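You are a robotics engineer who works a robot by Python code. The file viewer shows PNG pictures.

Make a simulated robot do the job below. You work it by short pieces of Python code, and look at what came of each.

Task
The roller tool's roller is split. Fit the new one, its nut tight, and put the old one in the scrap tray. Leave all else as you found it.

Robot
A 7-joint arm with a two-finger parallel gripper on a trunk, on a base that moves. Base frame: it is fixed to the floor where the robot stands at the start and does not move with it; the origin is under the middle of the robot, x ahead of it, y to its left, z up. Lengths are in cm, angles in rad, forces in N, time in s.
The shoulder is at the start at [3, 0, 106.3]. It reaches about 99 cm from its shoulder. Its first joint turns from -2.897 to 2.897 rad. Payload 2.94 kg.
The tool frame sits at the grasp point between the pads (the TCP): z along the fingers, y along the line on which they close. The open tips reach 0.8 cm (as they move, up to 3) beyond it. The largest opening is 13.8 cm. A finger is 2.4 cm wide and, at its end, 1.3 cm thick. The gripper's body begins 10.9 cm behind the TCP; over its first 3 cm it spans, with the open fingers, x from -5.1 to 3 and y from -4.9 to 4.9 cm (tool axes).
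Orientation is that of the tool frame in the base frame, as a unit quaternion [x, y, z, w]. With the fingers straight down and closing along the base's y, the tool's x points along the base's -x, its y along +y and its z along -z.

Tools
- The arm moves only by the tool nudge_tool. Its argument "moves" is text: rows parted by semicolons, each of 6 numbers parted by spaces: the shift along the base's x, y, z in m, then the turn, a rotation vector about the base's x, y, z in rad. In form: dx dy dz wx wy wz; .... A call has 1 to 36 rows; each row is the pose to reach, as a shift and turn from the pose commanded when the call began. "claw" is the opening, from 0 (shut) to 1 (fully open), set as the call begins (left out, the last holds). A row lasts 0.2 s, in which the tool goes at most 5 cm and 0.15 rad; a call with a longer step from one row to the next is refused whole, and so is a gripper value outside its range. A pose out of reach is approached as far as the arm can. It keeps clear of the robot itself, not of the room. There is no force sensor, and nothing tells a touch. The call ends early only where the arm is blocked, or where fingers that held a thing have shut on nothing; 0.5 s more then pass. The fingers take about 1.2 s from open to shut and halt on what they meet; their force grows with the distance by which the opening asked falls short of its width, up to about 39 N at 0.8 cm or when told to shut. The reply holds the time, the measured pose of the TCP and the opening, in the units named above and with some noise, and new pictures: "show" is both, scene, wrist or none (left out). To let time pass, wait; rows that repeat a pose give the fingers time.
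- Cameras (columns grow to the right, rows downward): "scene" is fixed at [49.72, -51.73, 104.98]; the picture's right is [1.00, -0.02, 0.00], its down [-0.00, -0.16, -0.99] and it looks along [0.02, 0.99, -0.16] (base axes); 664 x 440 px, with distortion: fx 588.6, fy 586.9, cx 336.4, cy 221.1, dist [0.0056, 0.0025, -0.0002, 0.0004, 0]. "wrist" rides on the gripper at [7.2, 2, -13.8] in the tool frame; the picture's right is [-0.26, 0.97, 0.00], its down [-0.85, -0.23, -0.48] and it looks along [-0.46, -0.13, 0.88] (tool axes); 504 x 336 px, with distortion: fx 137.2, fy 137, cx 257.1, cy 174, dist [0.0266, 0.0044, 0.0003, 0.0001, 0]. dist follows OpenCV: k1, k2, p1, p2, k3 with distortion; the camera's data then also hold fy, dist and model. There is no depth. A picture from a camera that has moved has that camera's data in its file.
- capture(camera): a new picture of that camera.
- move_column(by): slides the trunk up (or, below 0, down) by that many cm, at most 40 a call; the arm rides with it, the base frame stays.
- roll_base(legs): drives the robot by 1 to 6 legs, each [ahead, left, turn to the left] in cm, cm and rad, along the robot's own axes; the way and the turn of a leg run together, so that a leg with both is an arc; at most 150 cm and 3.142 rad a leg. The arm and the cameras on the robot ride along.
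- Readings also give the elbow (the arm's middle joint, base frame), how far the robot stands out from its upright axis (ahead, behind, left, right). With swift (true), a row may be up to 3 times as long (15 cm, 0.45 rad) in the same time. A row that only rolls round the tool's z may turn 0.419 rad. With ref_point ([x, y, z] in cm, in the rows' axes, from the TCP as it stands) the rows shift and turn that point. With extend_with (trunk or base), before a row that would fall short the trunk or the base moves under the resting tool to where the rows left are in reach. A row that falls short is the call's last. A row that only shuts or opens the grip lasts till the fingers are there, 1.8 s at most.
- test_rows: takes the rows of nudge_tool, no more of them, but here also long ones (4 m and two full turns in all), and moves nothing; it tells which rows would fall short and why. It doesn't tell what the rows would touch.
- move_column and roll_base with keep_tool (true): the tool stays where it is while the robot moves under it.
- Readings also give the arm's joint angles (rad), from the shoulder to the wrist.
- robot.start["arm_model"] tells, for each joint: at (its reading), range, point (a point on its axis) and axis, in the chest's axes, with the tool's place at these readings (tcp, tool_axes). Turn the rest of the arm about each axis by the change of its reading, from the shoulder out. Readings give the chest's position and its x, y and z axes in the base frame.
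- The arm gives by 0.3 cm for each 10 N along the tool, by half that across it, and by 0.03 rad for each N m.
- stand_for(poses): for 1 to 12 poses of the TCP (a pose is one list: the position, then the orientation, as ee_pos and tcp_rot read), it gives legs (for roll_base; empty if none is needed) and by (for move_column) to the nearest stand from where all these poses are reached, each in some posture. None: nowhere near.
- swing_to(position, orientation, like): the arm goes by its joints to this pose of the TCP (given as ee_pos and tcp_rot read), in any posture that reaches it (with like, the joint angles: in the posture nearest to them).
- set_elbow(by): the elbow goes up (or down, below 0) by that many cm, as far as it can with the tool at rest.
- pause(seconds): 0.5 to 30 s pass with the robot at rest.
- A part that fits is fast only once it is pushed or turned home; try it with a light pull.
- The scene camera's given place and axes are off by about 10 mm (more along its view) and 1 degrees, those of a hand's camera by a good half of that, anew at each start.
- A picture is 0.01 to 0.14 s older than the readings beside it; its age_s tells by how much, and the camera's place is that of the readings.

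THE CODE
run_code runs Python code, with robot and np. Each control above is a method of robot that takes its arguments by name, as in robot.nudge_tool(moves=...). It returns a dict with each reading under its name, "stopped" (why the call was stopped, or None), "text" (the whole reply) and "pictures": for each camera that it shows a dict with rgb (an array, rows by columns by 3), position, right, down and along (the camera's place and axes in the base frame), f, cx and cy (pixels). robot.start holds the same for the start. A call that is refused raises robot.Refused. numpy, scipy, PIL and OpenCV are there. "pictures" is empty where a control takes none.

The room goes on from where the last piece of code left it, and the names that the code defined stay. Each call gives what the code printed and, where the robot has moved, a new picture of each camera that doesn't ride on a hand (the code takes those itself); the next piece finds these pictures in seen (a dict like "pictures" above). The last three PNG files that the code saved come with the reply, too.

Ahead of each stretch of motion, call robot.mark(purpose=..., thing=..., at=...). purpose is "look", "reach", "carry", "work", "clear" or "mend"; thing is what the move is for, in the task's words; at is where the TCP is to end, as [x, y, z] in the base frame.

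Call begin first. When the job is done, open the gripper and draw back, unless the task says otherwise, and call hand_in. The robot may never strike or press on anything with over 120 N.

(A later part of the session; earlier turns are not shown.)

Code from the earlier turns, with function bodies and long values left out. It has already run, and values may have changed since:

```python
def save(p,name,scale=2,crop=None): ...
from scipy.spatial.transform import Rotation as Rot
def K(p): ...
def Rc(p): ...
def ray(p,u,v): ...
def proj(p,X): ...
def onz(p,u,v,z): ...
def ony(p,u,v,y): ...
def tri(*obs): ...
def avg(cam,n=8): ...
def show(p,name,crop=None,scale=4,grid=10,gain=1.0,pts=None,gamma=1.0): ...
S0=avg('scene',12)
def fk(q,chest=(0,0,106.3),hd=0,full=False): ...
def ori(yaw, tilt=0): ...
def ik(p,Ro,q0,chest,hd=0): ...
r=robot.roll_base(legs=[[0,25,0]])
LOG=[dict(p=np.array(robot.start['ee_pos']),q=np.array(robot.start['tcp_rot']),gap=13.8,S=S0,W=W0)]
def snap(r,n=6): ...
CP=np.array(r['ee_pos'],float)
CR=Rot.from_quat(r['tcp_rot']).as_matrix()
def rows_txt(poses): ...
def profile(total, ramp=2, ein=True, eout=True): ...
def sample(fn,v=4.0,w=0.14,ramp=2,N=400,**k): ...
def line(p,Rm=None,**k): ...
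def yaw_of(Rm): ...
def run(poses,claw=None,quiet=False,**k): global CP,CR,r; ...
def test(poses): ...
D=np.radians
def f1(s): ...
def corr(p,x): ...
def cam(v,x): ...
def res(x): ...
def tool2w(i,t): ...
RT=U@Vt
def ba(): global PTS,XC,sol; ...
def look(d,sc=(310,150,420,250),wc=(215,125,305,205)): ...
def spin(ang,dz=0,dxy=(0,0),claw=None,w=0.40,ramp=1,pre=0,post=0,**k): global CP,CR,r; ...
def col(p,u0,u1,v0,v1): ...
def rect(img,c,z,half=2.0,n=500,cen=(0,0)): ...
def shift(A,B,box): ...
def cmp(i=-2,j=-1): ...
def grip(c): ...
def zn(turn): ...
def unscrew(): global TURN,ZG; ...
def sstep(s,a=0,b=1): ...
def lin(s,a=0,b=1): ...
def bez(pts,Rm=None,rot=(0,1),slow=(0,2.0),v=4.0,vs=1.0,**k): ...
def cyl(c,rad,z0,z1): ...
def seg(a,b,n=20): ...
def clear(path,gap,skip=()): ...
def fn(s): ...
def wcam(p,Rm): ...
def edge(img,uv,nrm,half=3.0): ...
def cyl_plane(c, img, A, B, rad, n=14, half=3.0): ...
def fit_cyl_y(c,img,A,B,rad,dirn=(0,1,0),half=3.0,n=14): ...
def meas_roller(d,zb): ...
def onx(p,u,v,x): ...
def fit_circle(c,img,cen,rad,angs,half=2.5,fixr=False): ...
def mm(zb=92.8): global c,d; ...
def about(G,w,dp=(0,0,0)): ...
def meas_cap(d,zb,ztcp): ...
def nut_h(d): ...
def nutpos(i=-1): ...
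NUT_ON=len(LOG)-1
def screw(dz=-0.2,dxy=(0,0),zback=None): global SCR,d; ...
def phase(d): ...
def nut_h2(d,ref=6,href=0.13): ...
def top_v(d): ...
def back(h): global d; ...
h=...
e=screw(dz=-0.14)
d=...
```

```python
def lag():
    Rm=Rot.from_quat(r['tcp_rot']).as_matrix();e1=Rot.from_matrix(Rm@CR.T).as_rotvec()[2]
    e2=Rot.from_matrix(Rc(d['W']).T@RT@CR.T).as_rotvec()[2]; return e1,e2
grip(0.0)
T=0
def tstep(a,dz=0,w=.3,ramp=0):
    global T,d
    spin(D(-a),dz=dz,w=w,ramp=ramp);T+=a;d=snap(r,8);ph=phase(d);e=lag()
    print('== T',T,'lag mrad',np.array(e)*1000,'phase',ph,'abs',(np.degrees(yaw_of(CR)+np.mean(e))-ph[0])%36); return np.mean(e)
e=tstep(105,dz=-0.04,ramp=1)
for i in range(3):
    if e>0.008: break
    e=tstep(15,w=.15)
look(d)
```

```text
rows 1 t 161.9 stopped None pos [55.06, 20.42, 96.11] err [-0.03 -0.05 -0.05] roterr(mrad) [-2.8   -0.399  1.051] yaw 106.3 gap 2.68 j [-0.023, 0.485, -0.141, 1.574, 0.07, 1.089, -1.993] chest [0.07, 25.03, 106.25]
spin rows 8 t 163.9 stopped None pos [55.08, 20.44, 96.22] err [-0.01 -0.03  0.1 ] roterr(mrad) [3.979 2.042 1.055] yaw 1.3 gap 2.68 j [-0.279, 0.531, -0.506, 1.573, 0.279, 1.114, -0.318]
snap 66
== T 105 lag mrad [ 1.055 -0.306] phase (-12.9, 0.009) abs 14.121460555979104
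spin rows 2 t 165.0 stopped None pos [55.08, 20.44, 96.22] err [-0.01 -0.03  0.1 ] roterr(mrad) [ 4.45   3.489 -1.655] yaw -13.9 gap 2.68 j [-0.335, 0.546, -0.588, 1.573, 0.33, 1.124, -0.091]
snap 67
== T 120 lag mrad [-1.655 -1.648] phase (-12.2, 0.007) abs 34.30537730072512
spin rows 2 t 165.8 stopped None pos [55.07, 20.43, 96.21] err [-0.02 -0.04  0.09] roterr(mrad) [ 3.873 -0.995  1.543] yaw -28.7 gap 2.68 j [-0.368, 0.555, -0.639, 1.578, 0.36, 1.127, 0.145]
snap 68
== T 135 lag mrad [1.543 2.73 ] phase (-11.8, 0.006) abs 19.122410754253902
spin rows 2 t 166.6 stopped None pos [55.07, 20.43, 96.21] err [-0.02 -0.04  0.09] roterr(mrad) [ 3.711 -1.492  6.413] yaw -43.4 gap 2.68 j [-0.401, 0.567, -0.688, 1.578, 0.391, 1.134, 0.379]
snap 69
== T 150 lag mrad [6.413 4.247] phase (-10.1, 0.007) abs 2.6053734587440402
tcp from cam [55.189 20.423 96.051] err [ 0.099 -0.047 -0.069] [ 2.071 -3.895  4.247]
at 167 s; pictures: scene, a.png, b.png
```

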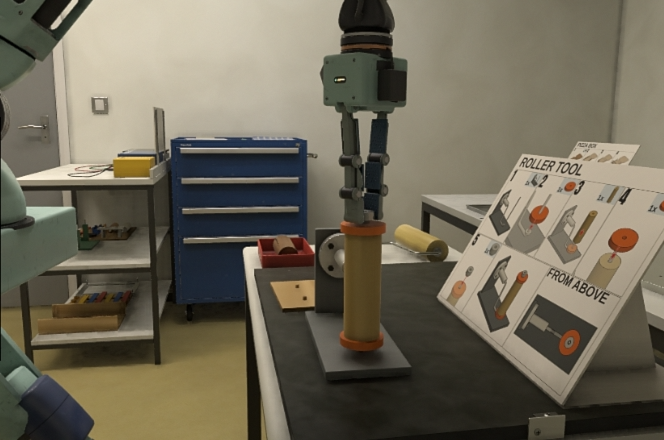

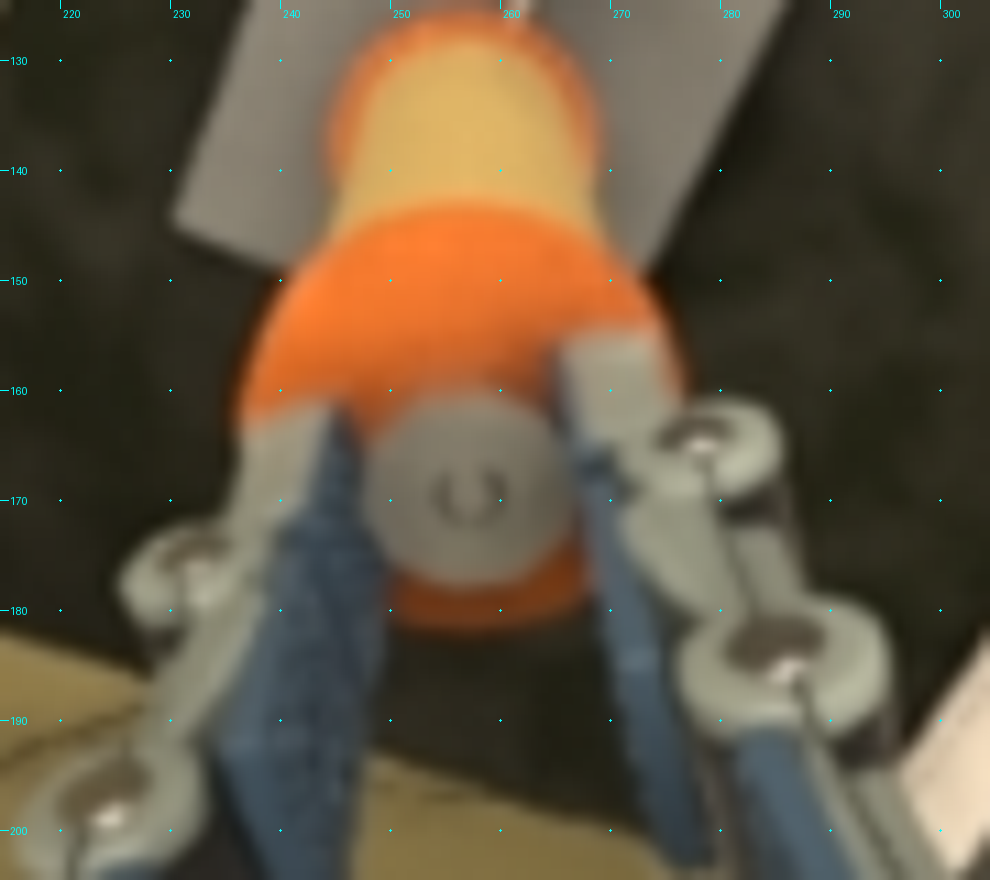

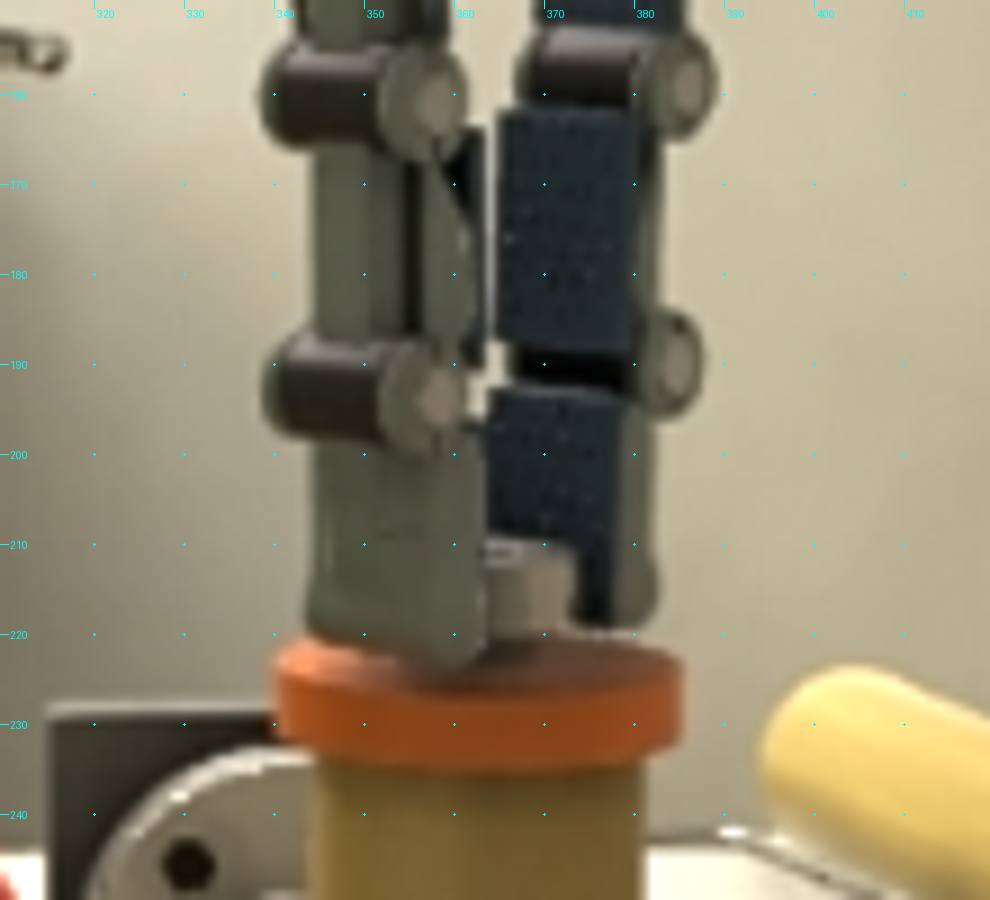

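```python
for i in range(2):
    e=tstep(14,w=.13)
    if e>0.015: break
look(d)
```

```text
spin rows 2 t 167.3 stopped None pos [55.09, 20.45, 96.11] err [ 0.   -0.02 -0.01] roterr(mrad) [ 4.467 -0.182 -3.455] yaw -58.0 gap 2.61 j [-0.431, 0.583, -0.735, 1.58, 0.424, 1.141, 0.606]
snap 70
== T 164 lag mrad [-3.455  0.11 ] phase (9.7, 0.015) abs 4.404180707833319
spin rows 2 t 168.1 stopped None pos [55.12, 20.41, 96.08] err [ 0.03 -0.06 -0.04] roterr(mrad) [-0.     0.    10.555] yaw -71.2 gap 2.48 j [-0.463, 0.6, -0.782, 1.578, 0.45, 1.152, 0.822]
snap 71
== T 178 lag mrad [10.555 10.164] phase (7.2, 0.018) abs 29.593540955311056
tcp from cam [55.188 20.358 95.982] err [ 0.098 -0.112 -0.138] [-1.73  -1.24  10.164]
at 168 s; pictures: scene, a.png, b.png
```

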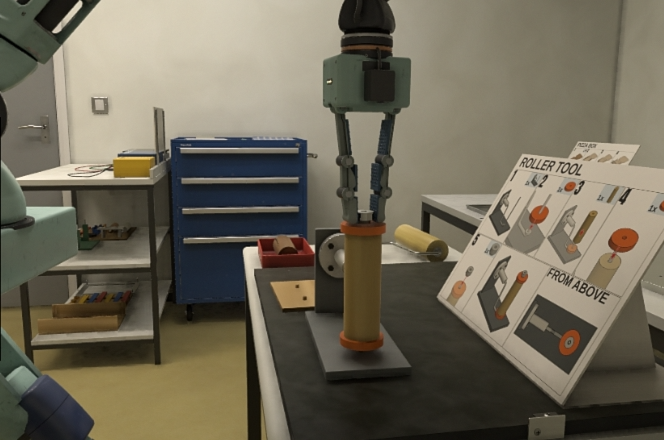

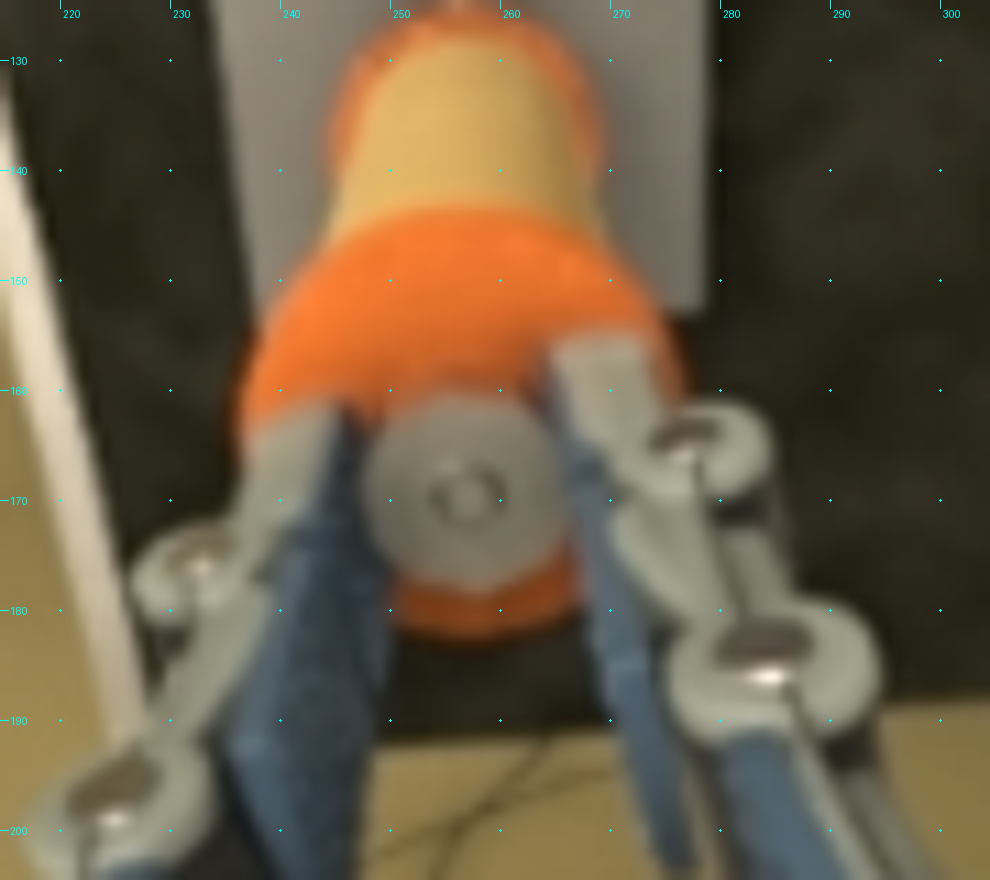

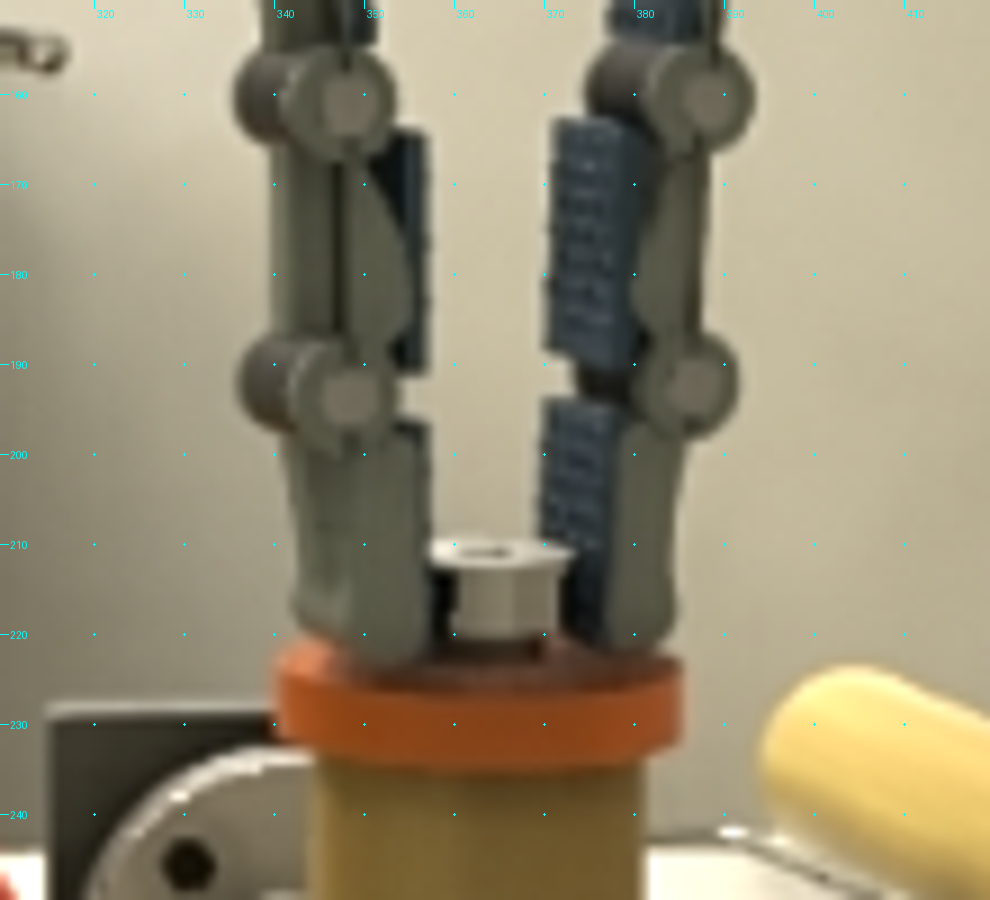

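```python
e=tstep(15,w=.13)
for i in (0,5,65,71,-1): print(i,col(LOG[i]['S'],365,368,205,224).round(0))
look(d)
show(np.hstack([LOG[i]['S']['rgb'][200:230,348:380] for i in (0,71,-1)]),'c.png',scale=13,grid=0,gain=1.5)
print('stand',shift(S0,d['S'],(318,355,418,383)))
```

```text
spin rows 3 t 169.1 stopped None pos [54.99, 20.55, 95.9] err [-0.1   0.08 -0.22] roterr(mrad) [-0.079  2.828 13.478] yaw -86.0 gap 2.64 j [-0.508, 0.628, -0.857, 1.578, 0.501, 1.168, 1.045]
snap 72
== T 193 lag mrad [13.478 13.954] phase (-4.4, 0.015) abs 26.385868514334376
0 [123. 122. 122. 120. 124. 145. 126. 142.  88.  82.  84.  83.  83.  83.  84.  69.  39.  33.  42.]
5 [123. 122. 121. 120. 131. 149. 130. 120.  82.  79.  80.  79.  79.  79.  79.  53.  31.  30.  36.]
65 [123. 122. 120. 121. 144. 151. 137. 106.  82.  83.  83.  82.  81.  81.  81.  51.  34.  35.  38.]
71 [122. 122. 121. 120. 121. 135. 116. 134.  86.  81.  82.  81.  81.  81.  82.  67.  34.  29.  33.]
-1 [123. 122. 121. 121. 122. 144. 124. 143.  86.  78.  79.  79.  78.  77.  78.  64.  33.  27.  33.]
tcp from cam [55.164 20.551 95.9  ] err [ 0.074  0.081 -0.22 ] [-2.721 -0.199 13.954]
stand [-0.125  0.017]
at 169 s; pictures: scene, a.png, b.png, c.png
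```

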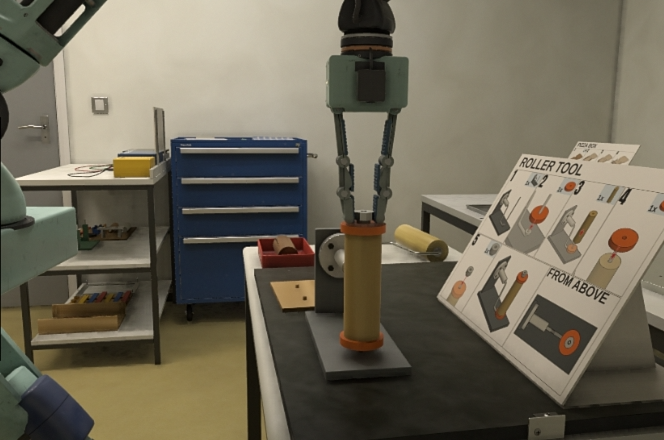

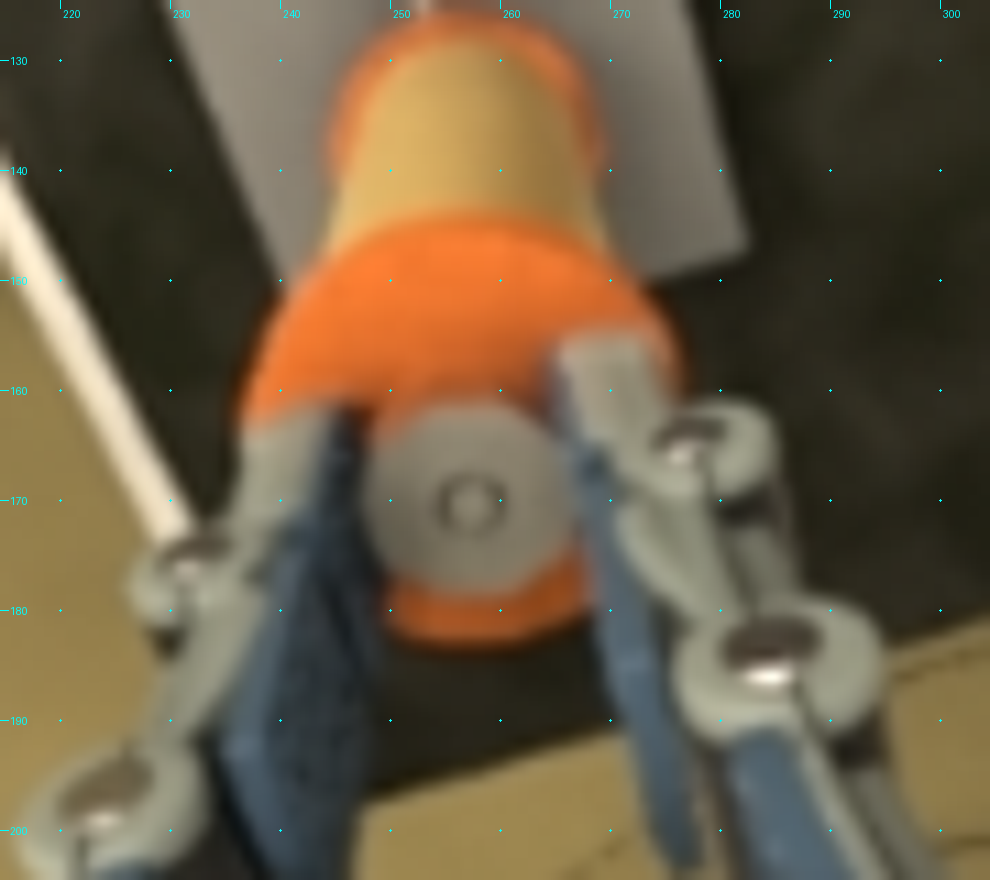

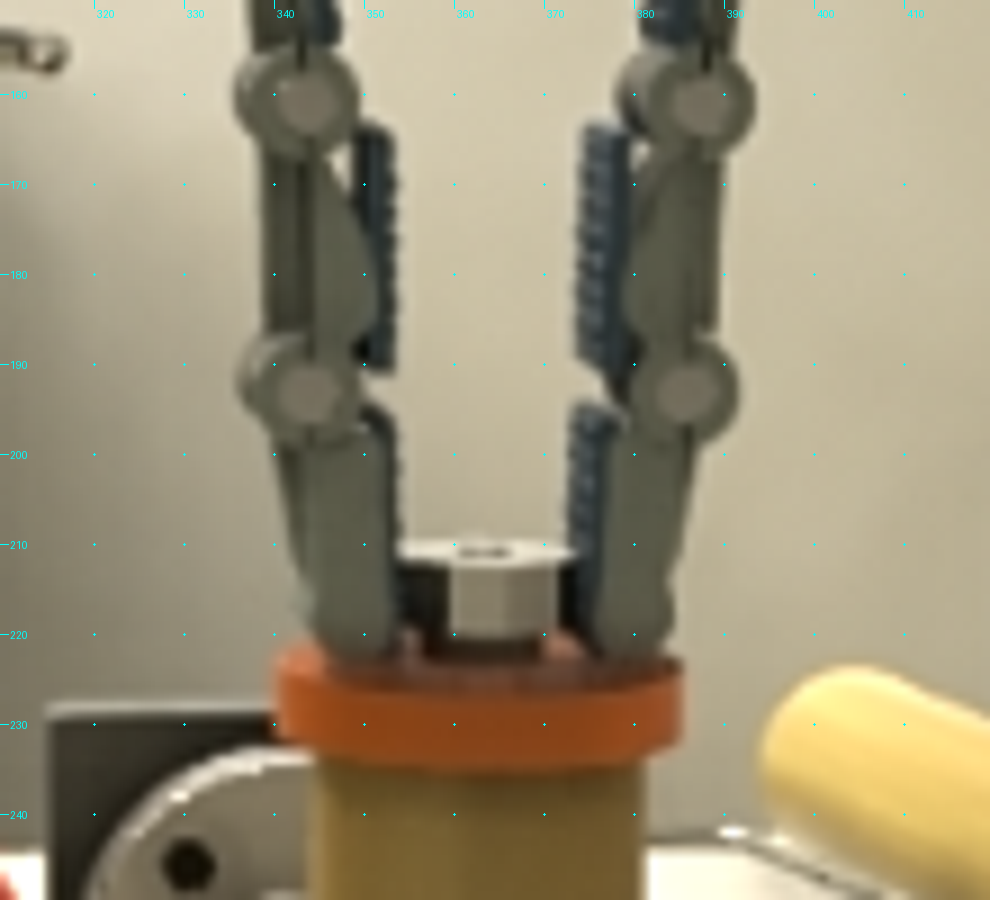

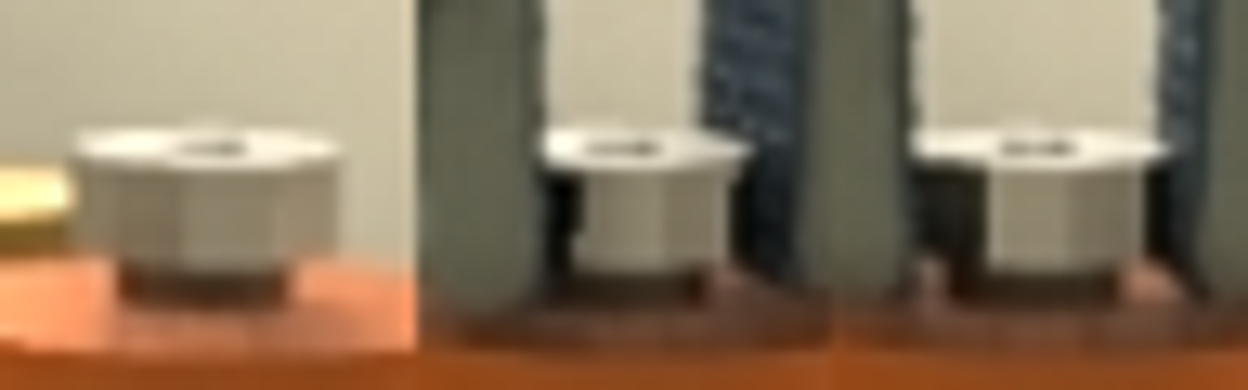

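```python
Pe=np.array([46,26,108.])
robot.mark(purpose='clear',thing='the roller tool',at=Pe.tolist())
grip(0.33)
run(bez([CP+[0,0,7],CP+[-2,1,11],Pe],slow=(0,0),v=3.5),claw=1.0)
d=snap(r,12)
show(np.hstack([S0['rgb'][195:400,235:465],d['S']['rgb'][195:400,235:465]]),'a.png',scale=3.2,grid=0,gain=1.3)
show(np.hstack([S0['rgb'][200:245,335:392],d['S']['rgb'][200:245,335:392]]),'b.png',scale=12,grid=0,gain=1.3)
show(d['W'],'c.png',scale=2.2,grid=0)
for n,b in dict(nut=(352,205,378,222),cap=(376,217,392,232),stand=(318,355,418,383),tray=(250,255,314,270),board=(265,276,312,313),card=(450,160,640,400),other=(390,220,450,265)).items(): print(n,shift(S0,d['S'],b))
```

```text
rows 1 t 170.3 stopped None pos [55.17, 20.53, 96.06] err [ 0.08  0.06 -0.06] roterr(mrad) [-1.374 -1.453  0.711] yaw -86.8 gap 4.46 j [-0.51, 0.627, -0.86, 1.578, 0.503, 1.169, 1.056] chest [0.02, 25.06, 106.27]
rows 8 t 172.4 stopped None pos [45.99, 25.82, 107.74] err [-0.01 -0.18 -0.26] roterr(mrad) [-1.217 -7.111 -0.663] yaw -86.8 gap 13.77 j [-0.909, 0.227, -1.026, 1.723, 0.199, 1.297, 1.353] chest [0.04, 25.06, 106.29]
snap 73
nut [-0.301 -0.002]
cap [-0.398  0.007]
stand [-0.139  0.018]
tray [-0.01  -0.002]
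board [-0.007  0.009]
card [0.    0.001]
other [0.003 0.006]
at 172 s; pictures: scene, a.png, b.png, c.png
```

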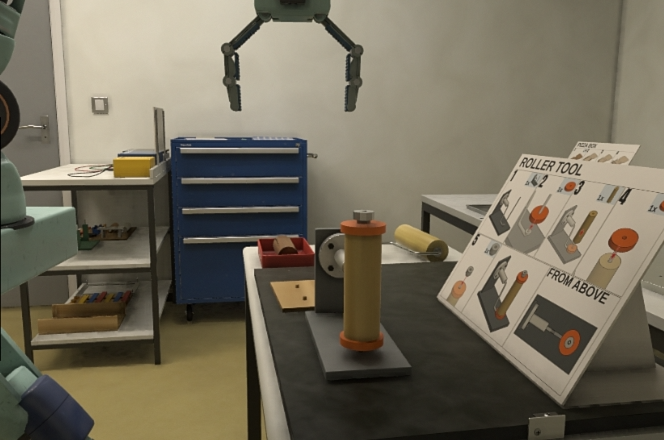

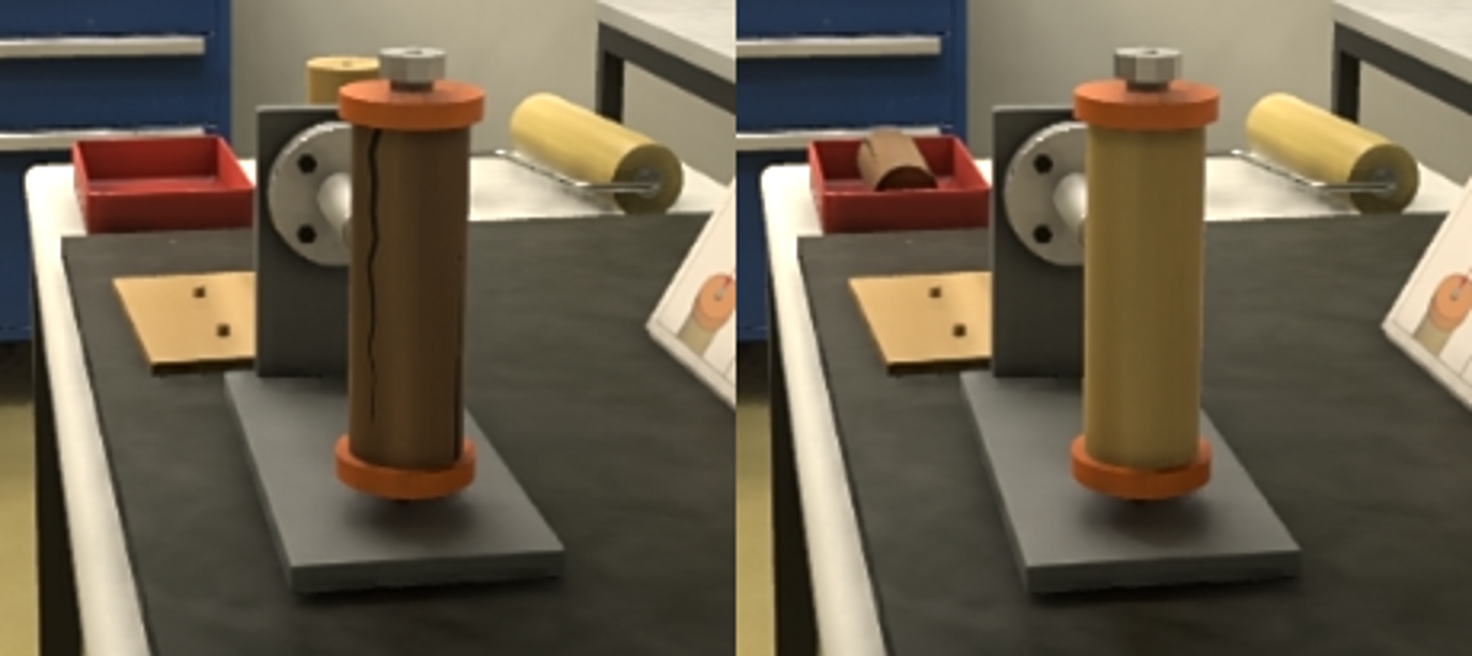

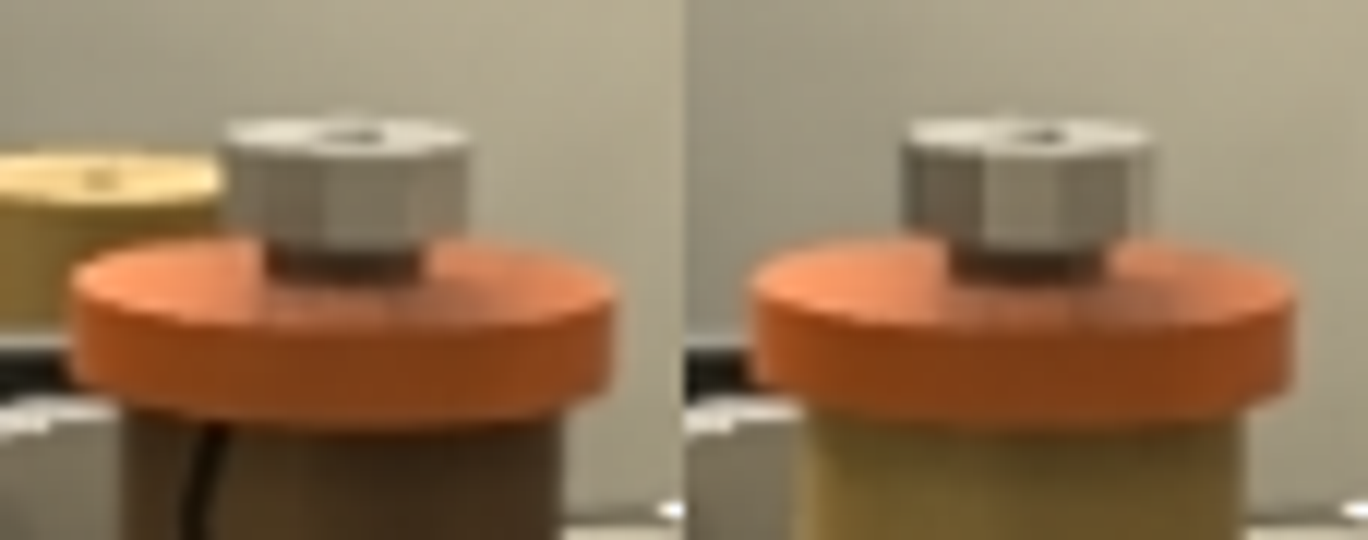

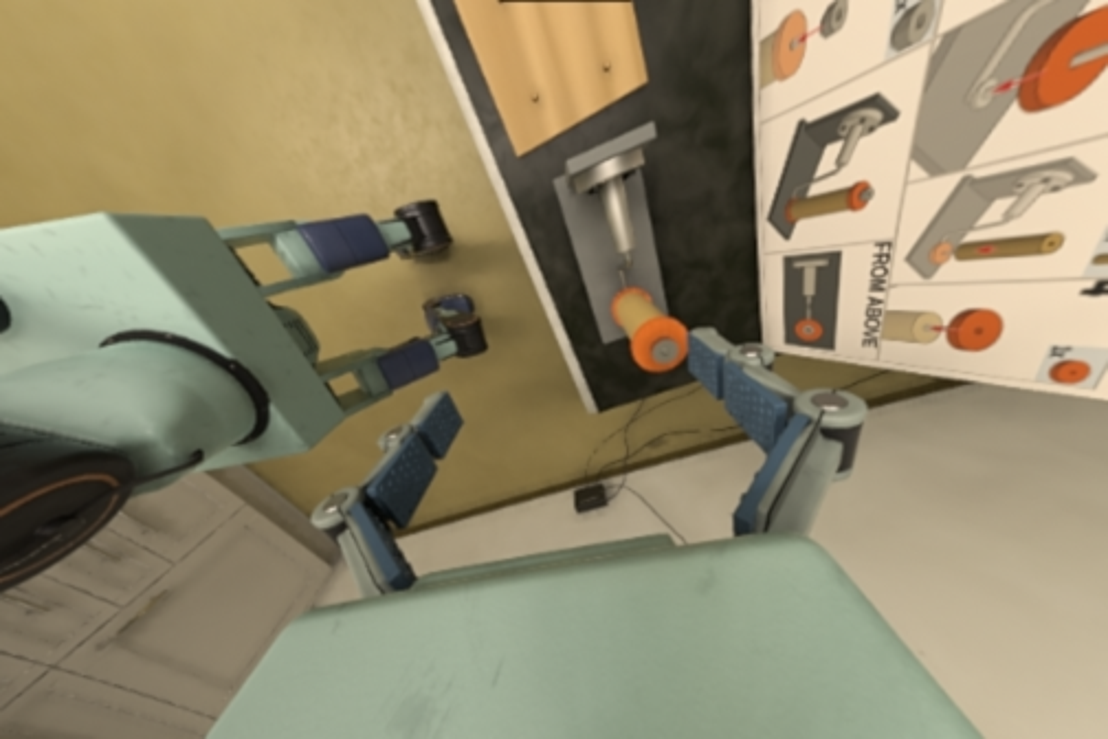

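Request:
hand_in()

```text
Handed in.
```

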